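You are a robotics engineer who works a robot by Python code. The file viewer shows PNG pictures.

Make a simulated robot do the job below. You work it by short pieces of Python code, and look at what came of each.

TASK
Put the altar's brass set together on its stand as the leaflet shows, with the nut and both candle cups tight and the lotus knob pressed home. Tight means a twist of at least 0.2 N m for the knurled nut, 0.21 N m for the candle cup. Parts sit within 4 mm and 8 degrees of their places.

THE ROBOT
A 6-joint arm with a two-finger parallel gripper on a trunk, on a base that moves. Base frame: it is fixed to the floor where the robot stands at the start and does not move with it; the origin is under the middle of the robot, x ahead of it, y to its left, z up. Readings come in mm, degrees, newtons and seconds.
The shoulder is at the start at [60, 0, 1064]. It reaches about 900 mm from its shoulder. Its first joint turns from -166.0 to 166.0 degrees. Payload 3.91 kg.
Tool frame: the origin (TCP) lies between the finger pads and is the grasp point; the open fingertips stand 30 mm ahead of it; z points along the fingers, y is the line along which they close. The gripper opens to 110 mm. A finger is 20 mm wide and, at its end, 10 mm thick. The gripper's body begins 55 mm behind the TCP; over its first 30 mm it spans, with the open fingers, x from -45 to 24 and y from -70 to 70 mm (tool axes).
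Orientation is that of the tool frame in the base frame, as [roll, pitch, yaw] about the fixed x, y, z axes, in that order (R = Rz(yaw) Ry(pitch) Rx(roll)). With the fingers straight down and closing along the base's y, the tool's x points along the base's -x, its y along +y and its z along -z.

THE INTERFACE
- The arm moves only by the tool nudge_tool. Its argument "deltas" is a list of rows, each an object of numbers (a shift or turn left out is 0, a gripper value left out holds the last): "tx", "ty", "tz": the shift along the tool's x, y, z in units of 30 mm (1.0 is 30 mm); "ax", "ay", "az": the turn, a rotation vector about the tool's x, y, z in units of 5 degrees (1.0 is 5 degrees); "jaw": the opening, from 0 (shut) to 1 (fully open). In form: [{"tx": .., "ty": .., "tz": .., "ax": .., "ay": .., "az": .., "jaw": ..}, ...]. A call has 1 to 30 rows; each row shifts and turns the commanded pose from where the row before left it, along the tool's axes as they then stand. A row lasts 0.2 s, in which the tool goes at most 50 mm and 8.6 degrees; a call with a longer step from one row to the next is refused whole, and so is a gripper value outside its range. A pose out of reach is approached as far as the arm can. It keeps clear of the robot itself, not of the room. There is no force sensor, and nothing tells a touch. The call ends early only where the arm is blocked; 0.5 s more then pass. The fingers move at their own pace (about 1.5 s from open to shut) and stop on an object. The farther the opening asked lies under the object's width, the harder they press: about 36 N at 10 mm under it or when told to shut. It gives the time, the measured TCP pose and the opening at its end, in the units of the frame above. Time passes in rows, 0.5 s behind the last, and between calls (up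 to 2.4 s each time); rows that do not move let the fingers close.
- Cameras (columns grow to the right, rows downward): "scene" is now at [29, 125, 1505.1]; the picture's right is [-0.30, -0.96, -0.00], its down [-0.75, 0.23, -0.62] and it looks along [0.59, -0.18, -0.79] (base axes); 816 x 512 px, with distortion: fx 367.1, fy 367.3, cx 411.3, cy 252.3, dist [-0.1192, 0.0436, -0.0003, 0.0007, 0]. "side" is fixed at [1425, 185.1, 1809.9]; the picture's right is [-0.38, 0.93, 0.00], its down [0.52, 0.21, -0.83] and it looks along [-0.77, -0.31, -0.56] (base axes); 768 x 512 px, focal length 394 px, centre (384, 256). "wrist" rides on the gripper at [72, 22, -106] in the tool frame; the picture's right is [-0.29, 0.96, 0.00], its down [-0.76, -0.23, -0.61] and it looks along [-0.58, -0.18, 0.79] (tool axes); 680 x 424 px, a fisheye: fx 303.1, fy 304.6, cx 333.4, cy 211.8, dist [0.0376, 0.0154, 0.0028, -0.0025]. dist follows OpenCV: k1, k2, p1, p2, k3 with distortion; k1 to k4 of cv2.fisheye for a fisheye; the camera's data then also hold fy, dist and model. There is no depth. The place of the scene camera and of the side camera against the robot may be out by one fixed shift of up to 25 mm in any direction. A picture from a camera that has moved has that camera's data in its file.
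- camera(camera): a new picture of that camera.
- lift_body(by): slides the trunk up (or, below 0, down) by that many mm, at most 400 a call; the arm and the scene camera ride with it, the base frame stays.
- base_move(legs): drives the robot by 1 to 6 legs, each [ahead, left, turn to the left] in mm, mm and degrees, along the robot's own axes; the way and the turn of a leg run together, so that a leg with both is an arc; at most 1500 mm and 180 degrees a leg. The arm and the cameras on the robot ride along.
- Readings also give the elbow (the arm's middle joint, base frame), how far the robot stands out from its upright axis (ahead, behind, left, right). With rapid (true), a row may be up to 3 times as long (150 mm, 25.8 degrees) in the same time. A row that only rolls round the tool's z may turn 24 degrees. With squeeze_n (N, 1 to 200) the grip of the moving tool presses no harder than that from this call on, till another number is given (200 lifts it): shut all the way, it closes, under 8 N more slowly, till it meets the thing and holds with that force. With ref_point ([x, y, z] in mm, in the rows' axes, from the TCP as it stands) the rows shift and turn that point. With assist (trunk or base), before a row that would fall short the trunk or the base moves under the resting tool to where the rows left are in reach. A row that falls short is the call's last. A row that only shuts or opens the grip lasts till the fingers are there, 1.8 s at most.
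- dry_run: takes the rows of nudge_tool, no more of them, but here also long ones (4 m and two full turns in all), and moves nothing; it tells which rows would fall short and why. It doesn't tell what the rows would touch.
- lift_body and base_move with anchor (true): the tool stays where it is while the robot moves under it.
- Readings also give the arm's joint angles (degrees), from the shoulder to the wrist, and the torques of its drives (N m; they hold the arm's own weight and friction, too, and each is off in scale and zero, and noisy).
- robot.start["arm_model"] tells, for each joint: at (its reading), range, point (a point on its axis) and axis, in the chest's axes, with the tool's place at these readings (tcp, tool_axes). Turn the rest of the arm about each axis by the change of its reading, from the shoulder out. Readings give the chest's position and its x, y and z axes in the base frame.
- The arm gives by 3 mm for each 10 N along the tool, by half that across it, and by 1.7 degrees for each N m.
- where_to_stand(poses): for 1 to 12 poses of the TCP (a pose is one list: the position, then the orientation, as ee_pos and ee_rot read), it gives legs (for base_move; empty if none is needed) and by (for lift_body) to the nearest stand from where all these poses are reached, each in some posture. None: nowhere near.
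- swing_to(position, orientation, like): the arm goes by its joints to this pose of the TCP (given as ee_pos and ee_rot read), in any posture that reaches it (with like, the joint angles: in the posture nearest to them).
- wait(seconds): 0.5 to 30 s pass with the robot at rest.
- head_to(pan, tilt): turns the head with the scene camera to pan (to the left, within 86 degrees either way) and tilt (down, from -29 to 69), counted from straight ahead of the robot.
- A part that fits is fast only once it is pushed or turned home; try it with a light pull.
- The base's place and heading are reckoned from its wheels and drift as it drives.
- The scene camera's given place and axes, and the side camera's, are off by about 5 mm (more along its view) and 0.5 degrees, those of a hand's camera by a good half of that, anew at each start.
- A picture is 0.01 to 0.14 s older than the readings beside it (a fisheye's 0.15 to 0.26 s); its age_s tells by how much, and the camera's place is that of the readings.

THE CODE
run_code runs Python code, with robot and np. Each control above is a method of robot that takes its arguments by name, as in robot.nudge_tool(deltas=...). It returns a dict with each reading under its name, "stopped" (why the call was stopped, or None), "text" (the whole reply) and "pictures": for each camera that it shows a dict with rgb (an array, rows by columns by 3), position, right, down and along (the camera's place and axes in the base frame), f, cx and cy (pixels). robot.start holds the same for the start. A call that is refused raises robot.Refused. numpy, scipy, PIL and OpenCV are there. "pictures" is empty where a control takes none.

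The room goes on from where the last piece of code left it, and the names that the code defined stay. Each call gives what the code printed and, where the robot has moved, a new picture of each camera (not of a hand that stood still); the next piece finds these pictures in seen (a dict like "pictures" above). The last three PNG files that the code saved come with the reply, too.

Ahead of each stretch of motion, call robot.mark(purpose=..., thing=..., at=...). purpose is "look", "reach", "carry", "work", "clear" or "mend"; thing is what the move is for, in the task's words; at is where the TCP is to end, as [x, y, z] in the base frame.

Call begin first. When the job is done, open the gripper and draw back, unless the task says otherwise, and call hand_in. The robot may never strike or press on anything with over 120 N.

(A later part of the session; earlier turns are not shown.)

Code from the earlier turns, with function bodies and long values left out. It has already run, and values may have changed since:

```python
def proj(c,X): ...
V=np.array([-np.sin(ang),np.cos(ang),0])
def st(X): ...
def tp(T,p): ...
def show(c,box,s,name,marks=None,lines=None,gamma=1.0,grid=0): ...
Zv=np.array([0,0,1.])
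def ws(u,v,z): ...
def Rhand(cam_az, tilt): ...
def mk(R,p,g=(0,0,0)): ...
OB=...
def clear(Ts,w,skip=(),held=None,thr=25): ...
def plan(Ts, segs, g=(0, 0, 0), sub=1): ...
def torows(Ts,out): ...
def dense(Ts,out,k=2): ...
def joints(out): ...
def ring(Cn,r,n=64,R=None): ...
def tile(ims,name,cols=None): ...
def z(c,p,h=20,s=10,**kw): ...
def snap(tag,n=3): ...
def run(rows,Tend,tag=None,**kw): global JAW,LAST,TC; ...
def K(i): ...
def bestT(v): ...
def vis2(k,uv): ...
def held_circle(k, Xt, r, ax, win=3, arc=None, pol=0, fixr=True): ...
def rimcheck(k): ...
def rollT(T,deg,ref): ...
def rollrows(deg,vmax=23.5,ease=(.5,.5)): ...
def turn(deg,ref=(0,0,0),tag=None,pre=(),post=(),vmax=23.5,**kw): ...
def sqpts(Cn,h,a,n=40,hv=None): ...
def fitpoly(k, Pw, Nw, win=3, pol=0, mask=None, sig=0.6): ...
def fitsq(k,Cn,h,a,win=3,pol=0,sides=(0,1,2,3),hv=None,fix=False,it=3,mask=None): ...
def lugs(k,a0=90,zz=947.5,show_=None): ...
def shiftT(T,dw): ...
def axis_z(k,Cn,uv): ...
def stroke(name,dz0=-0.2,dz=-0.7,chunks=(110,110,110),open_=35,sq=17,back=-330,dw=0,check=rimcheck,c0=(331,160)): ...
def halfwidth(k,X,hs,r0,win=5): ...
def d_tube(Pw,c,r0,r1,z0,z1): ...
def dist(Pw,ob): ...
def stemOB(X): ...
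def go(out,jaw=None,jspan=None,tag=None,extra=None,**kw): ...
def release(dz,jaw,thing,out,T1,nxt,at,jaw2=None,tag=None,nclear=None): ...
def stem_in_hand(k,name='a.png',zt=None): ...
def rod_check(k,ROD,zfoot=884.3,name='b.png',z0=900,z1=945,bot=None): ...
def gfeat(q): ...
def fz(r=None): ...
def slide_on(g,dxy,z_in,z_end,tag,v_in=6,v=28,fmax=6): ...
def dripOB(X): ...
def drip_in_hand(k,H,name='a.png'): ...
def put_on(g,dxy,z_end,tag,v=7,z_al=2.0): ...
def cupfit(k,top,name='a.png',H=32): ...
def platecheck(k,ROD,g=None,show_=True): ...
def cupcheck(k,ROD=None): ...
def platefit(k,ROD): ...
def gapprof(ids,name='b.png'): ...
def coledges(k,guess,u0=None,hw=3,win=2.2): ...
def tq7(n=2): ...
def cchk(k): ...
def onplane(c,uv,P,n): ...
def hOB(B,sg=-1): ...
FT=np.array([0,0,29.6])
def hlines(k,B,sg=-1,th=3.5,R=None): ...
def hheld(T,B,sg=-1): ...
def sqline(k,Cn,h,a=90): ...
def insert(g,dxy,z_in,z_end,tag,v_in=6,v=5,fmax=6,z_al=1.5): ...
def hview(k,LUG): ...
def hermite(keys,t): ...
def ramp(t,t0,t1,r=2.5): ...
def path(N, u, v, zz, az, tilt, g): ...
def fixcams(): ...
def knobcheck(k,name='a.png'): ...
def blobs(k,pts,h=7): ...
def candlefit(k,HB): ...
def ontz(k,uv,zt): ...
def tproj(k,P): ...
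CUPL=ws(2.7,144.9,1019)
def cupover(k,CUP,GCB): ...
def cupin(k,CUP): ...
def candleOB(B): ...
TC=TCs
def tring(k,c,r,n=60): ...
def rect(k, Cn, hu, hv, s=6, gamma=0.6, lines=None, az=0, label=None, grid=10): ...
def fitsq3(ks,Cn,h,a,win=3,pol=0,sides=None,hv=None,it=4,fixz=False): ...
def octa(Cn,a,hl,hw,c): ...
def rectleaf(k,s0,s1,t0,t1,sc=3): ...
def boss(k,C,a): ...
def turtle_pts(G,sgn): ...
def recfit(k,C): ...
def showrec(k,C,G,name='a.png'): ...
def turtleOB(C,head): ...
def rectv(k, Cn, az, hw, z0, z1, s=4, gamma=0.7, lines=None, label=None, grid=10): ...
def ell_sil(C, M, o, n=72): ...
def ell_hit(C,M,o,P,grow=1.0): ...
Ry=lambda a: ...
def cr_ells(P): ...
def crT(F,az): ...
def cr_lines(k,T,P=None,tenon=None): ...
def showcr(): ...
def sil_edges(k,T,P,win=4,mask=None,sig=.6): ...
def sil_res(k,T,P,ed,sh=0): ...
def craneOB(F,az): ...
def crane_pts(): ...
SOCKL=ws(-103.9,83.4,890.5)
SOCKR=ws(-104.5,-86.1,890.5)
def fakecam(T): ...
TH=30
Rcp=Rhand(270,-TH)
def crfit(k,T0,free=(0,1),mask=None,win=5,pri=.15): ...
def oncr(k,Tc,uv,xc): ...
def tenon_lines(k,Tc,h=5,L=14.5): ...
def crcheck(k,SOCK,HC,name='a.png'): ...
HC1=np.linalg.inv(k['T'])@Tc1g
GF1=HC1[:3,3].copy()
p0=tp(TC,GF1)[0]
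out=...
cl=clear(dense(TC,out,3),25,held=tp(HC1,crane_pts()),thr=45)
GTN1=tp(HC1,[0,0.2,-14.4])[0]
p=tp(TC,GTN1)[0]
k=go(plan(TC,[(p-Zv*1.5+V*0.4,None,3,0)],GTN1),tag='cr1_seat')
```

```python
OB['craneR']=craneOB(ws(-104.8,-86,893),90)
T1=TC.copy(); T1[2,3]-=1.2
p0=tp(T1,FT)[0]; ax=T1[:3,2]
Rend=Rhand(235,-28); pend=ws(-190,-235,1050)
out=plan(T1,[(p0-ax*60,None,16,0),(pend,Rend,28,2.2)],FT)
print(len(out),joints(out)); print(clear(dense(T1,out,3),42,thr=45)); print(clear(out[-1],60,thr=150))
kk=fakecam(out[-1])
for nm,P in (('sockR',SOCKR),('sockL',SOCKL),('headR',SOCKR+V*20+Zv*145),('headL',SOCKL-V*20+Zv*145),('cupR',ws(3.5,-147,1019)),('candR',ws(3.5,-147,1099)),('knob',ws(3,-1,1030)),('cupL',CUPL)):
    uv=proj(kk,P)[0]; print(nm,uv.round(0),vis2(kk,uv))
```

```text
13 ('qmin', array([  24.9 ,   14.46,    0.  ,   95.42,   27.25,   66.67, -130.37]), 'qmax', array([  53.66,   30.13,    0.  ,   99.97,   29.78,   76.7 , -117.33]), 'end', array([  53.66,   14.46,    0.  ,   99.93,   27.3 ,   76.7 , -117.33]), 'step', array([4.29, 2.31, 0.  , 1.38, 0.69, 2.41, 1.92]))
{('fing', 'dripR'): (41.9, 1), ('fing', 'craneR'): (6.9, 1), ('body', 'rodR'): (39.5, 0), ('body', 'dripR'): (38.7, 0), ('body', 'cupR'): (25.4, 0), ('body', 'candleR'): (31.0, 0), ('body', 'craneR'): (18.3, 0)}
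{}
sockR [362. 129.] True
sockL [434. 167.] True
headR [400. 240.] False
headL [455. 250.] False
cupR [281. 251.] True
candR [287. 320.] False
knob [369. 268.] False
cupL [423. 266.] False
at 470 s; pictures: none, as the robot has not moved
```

```python
robot.mark(purpose='carry',thing='crane',at=T1[:3,3].tolist())
run(torows(TC,[T1]),T1); print(fz())
robot.mark(purpose='clear',thing='crane',at=out[-1][:3,3].tolist())
run([{'jaw':42/110}],T1,squeeze_n=200)
k0=snap('cr1_free')
tile([z(K(140),(313,68),30,12,gamma=.7),z(k0,(315,72),30,12,gamma=.7),z(k0,(331,130),90,4,gamma=.8)],'a.png')
```

```text
t 470.1 stopped None w 24.8 err ([-0.05, 1.78, 1.53], [-0.0, -0.0, 0.1]) q [24.3, 30.2, 0.0, 99.9, 30.0, 66.2, -130.2] tq [1.12, -11.29, 0.0, -4.08, 0.42, 0.16, 0.06] chest [186.7, -84.7, 1063.3]
5.5
t 470.9 stopped None w 41.9 err ([-0.08, 1.56, -0.87], [-0.0, -0.0, 0.1]) q [24.3, 30.3, 0.0, 100.1, 30.1, 66.0, -130.3] tq [0.59, -13.1, 0.02, -5.23, 0.61, 0.33, 0.11] chest [186.8, -84.7, 1063.1]
 view 146 cr1_free cam-cmd ([-0.42, 2.66, 0.76], [0.12, 0.04, 0.11])
at 471 s; pictures: scene, wrist, side
```

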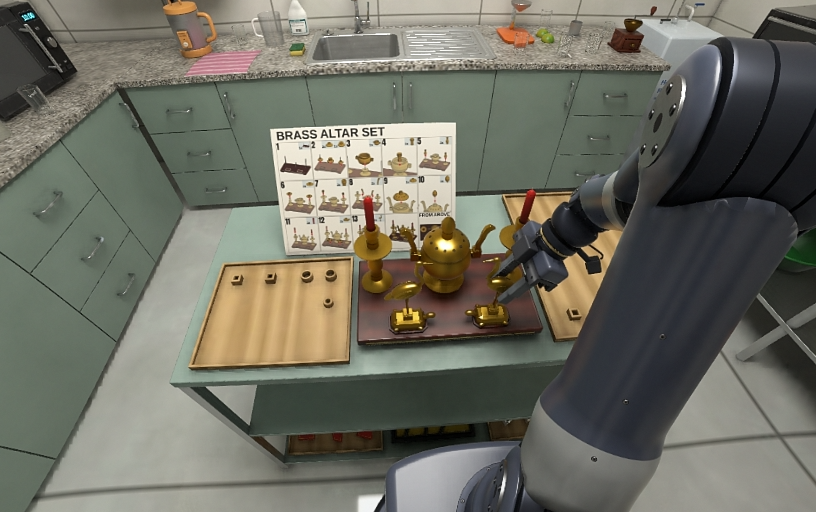

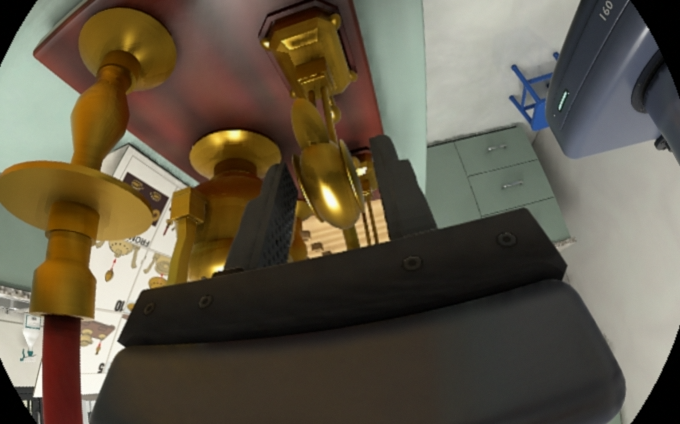

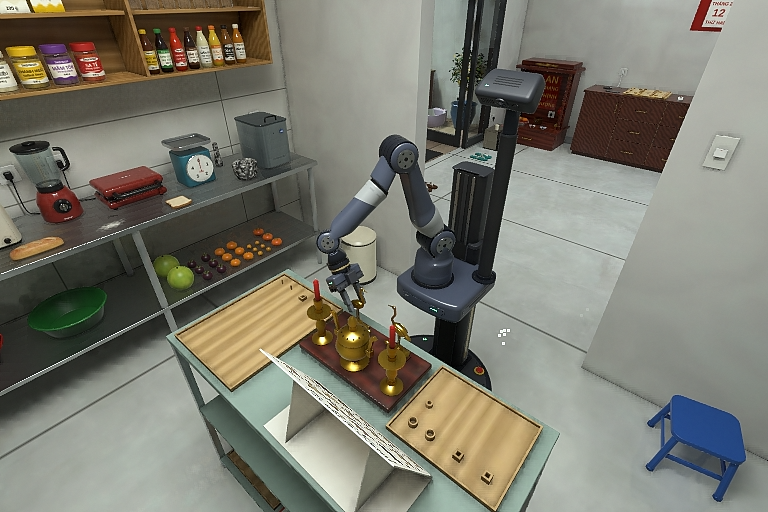

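```python
k=go(out,jaw=80,jspan=(6,len(out)),tag='end',extra=[{},{}])
S_,D_=fixcams()
tile([show(S_,(340,180,560,350),4,None),show(D_,(285,265,445,420),4.4,None)],'b.png')
Tl=crT(ws(-104.2,83,893),270); Tr=crT(ws(-104.8,-86.3,893),90)
show(k,(230,40,520,240),5,'c.png',gamma=.75,lines=cr_lines(k,Tl)+cr_lines(k,Tr))
```

```text
t 475.3 stopped None w 80.1 err ([1.68, 0.7, -0.54], [-0.45, -0.12, 0.51]) q [53.0, 14.3, 0.0, 100.2, 27.2, 76.2, -117.4] tq [0.43, -9.92, -0.03, -6.33, 0.74, 0.12, 0.17] chest [186.3, -84.7, 1063.2]
 view 147 end cam-cmd ([-0.22, 3.19, 0.92], [-0.29, -0.17, 0.53])
at 475 s; pictures: scene, wrist, side, b.png, c.png
```

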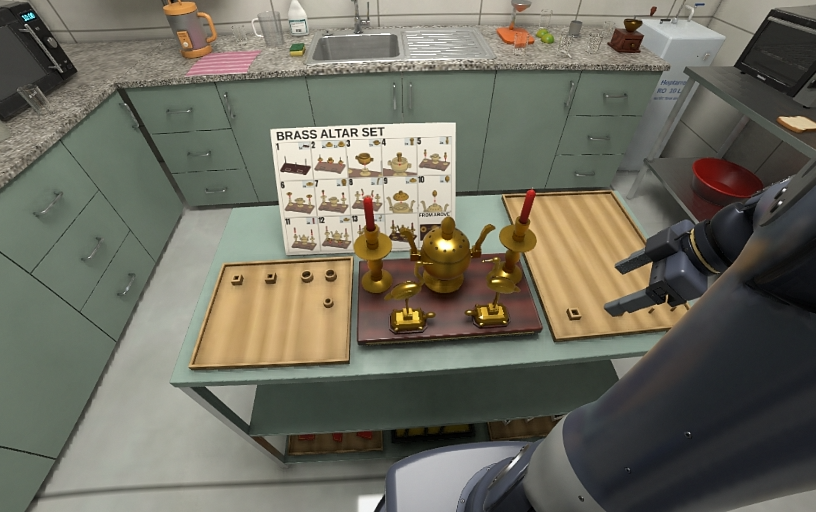

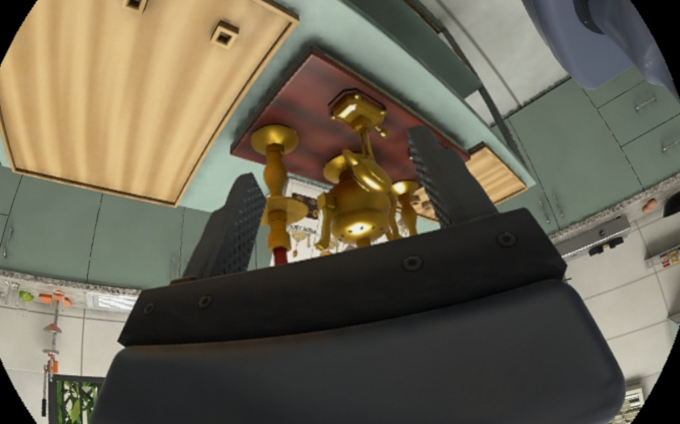

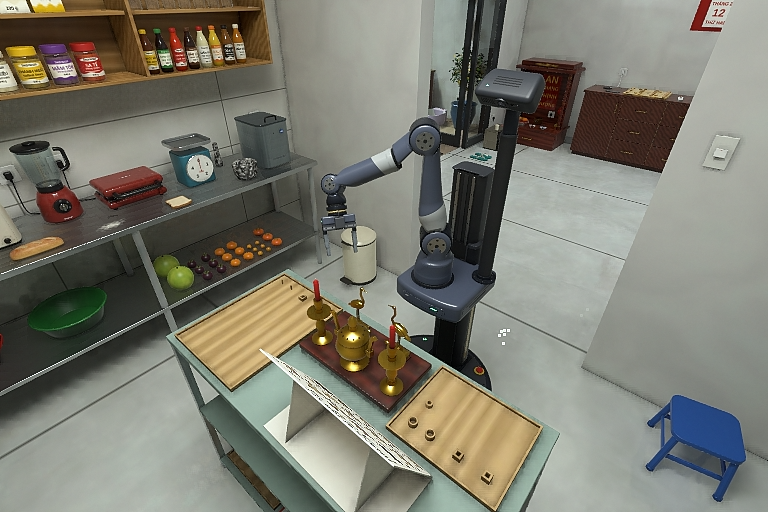

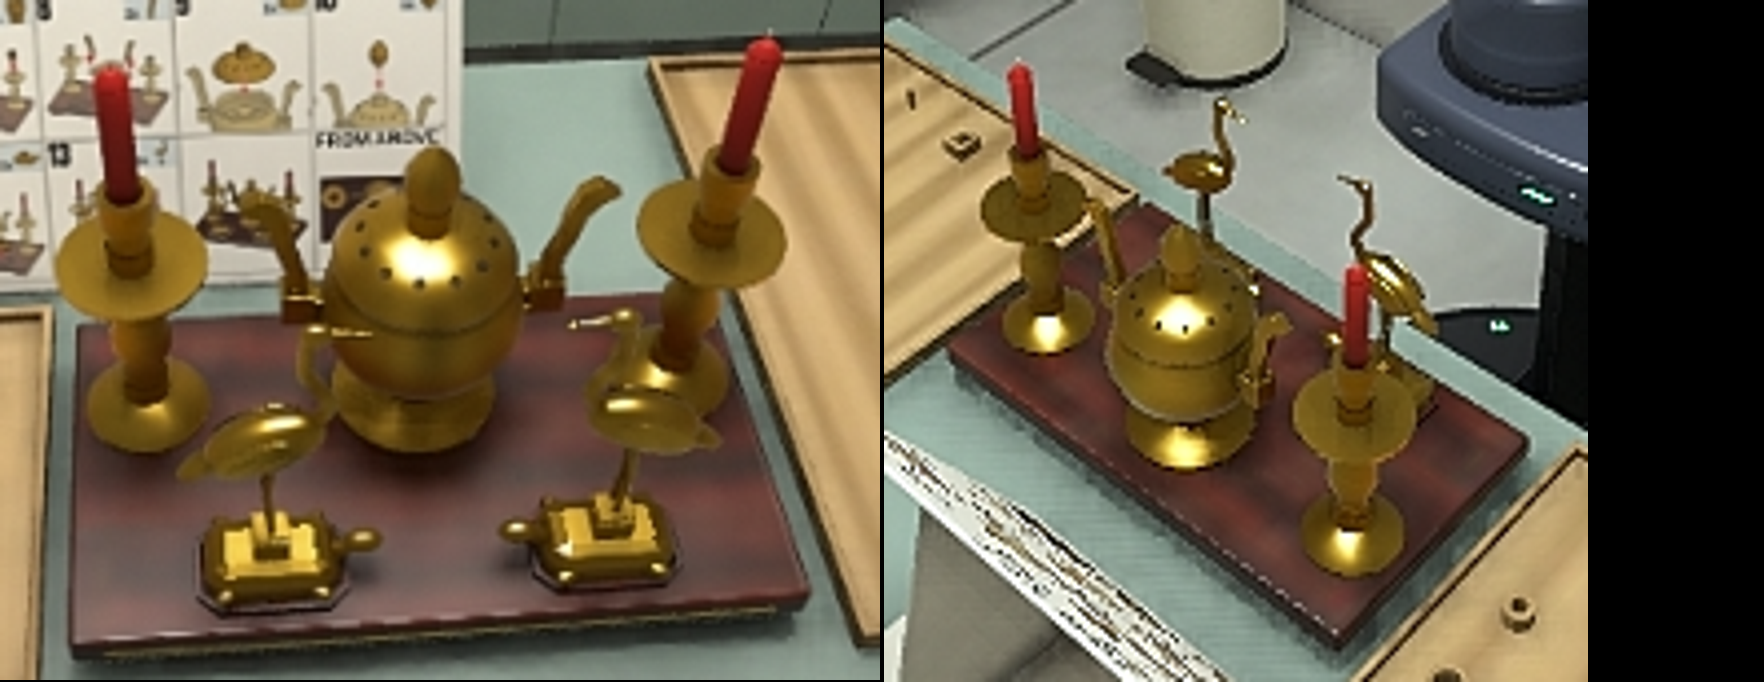

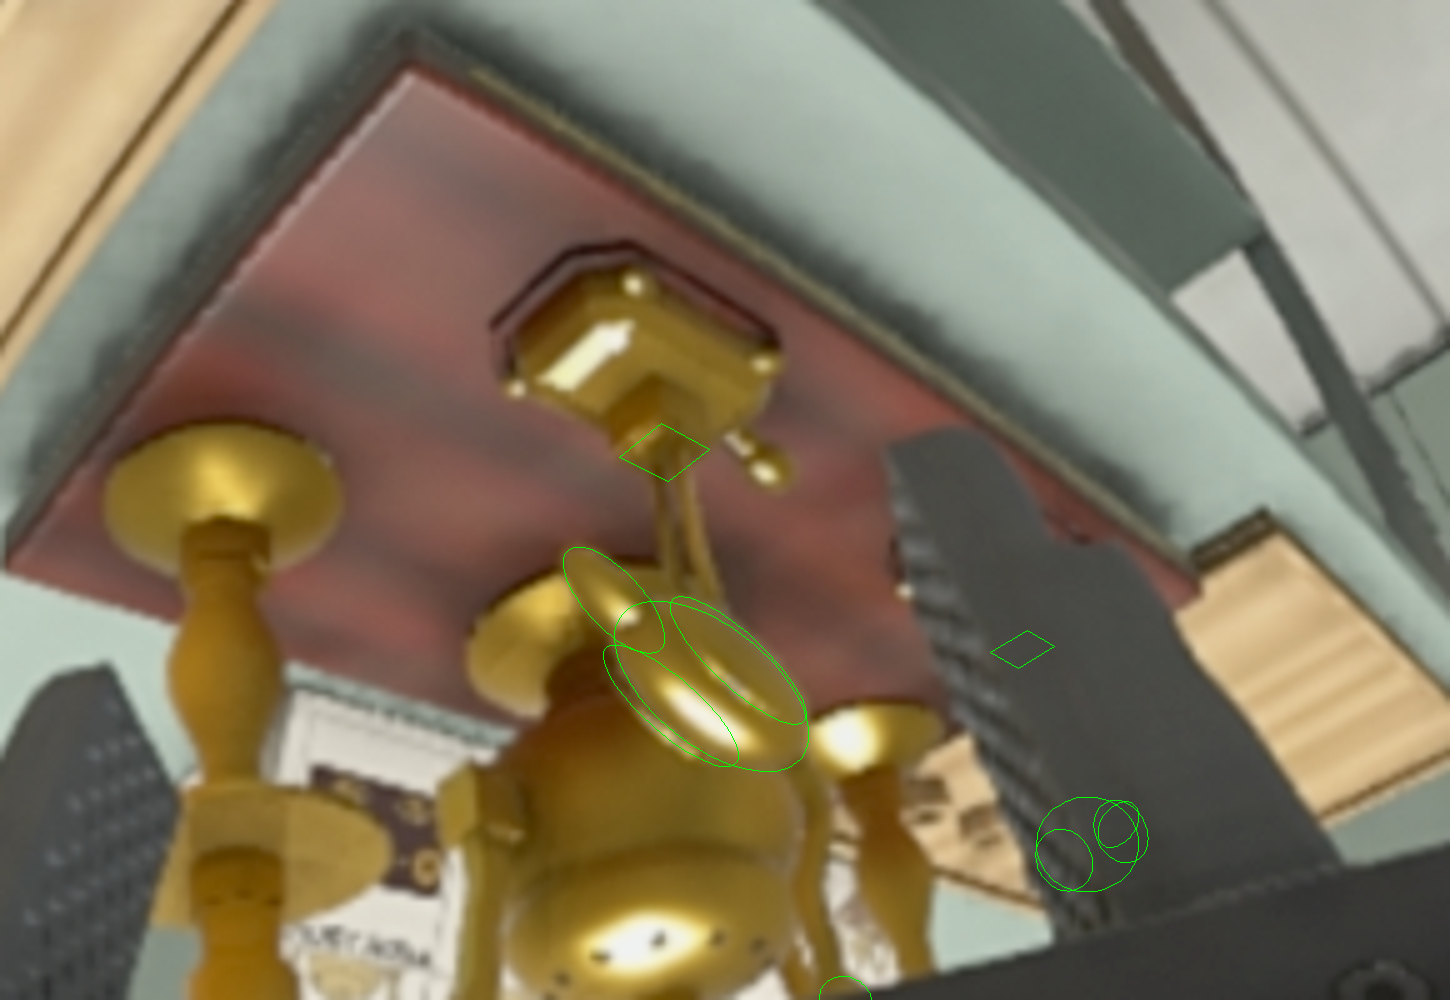

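```python
def candle_lines(c,B): return [proj(c,ring(B+Zv*h,r)) for h,r in ((85,7.5),(91,3))]+[proj(c,np.array([B+Zv*18,B+Zv*98]))]
L=lambda c:[l for T in (Tl,Tr) for l in cr_lines(c,T)]+[(l,2) for B in (ws(2.7,144.9,1001),ws(3.5,-147,1001)) for l in candle_lines(c,B)]
tile([show(S_,(350,180,550,345),4.4,None,lines=L(S_)),show(D_,(295,270,435,410),5.2,None,lines=L(D_))],'b.png')
tile([z(K(146),(365,200),50,8,gamma=.7,lines=cr_lines(K(146),Tl)),z(K(146),(325,130),75,5.3,gamma=.7,lines=cr_lines(K(146),Tr))],'c.png')
```

```text
at 475 s; pictures: b.png, c.png
```

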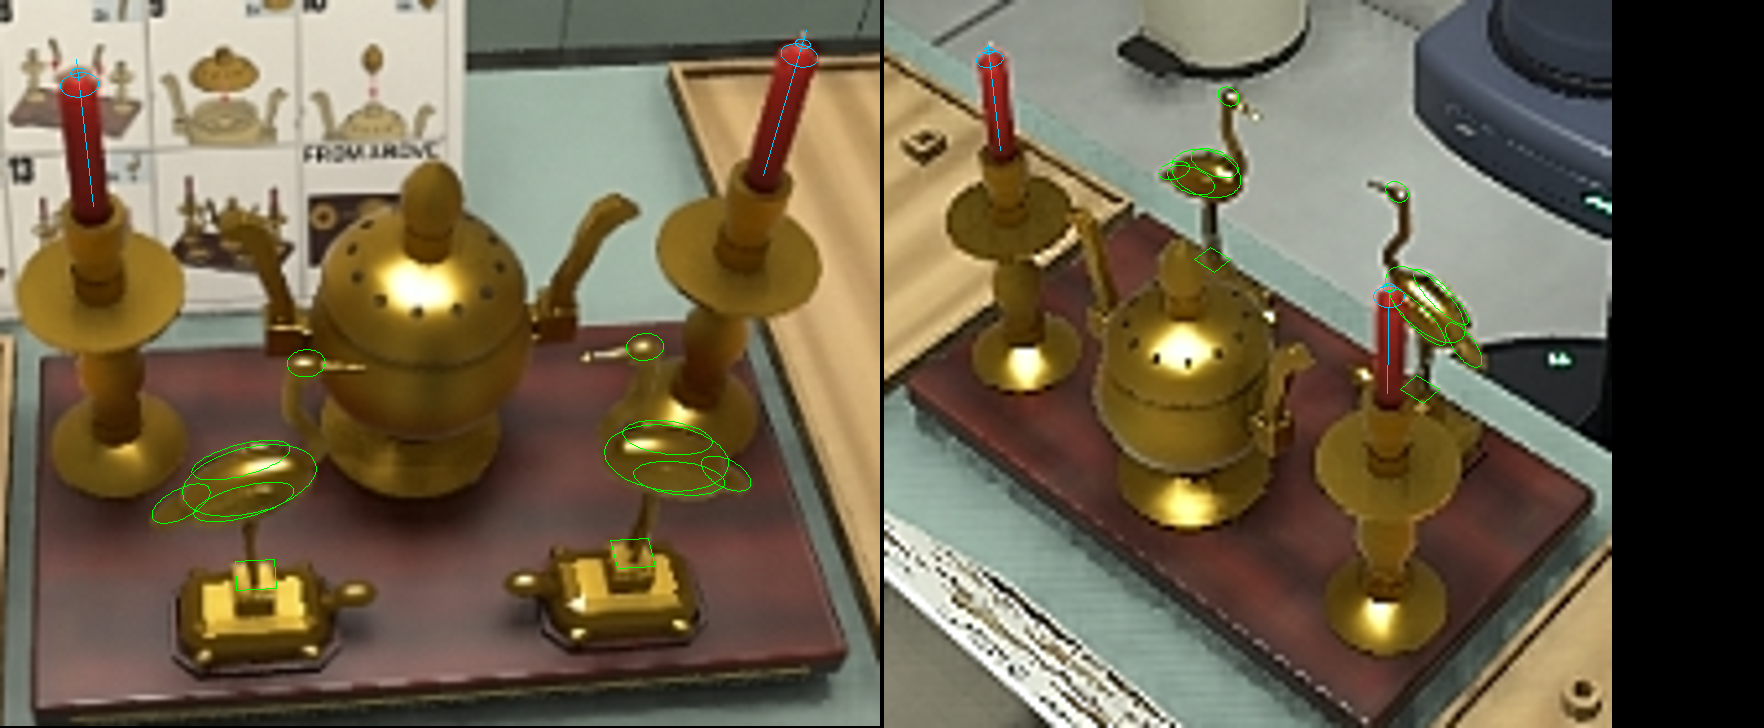

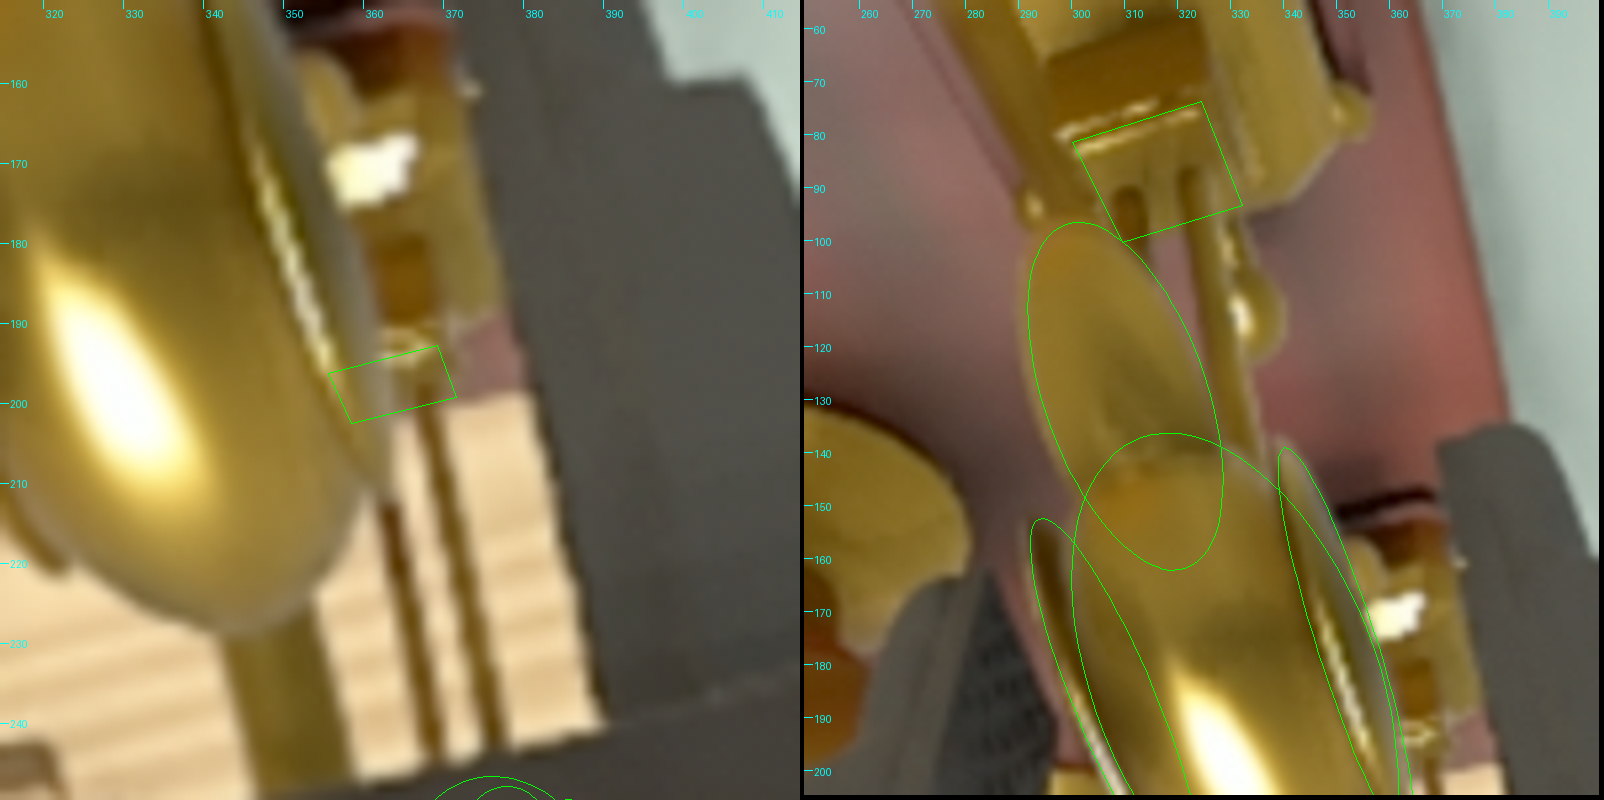

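Request:
hand_in()

```text
Handed in.
```

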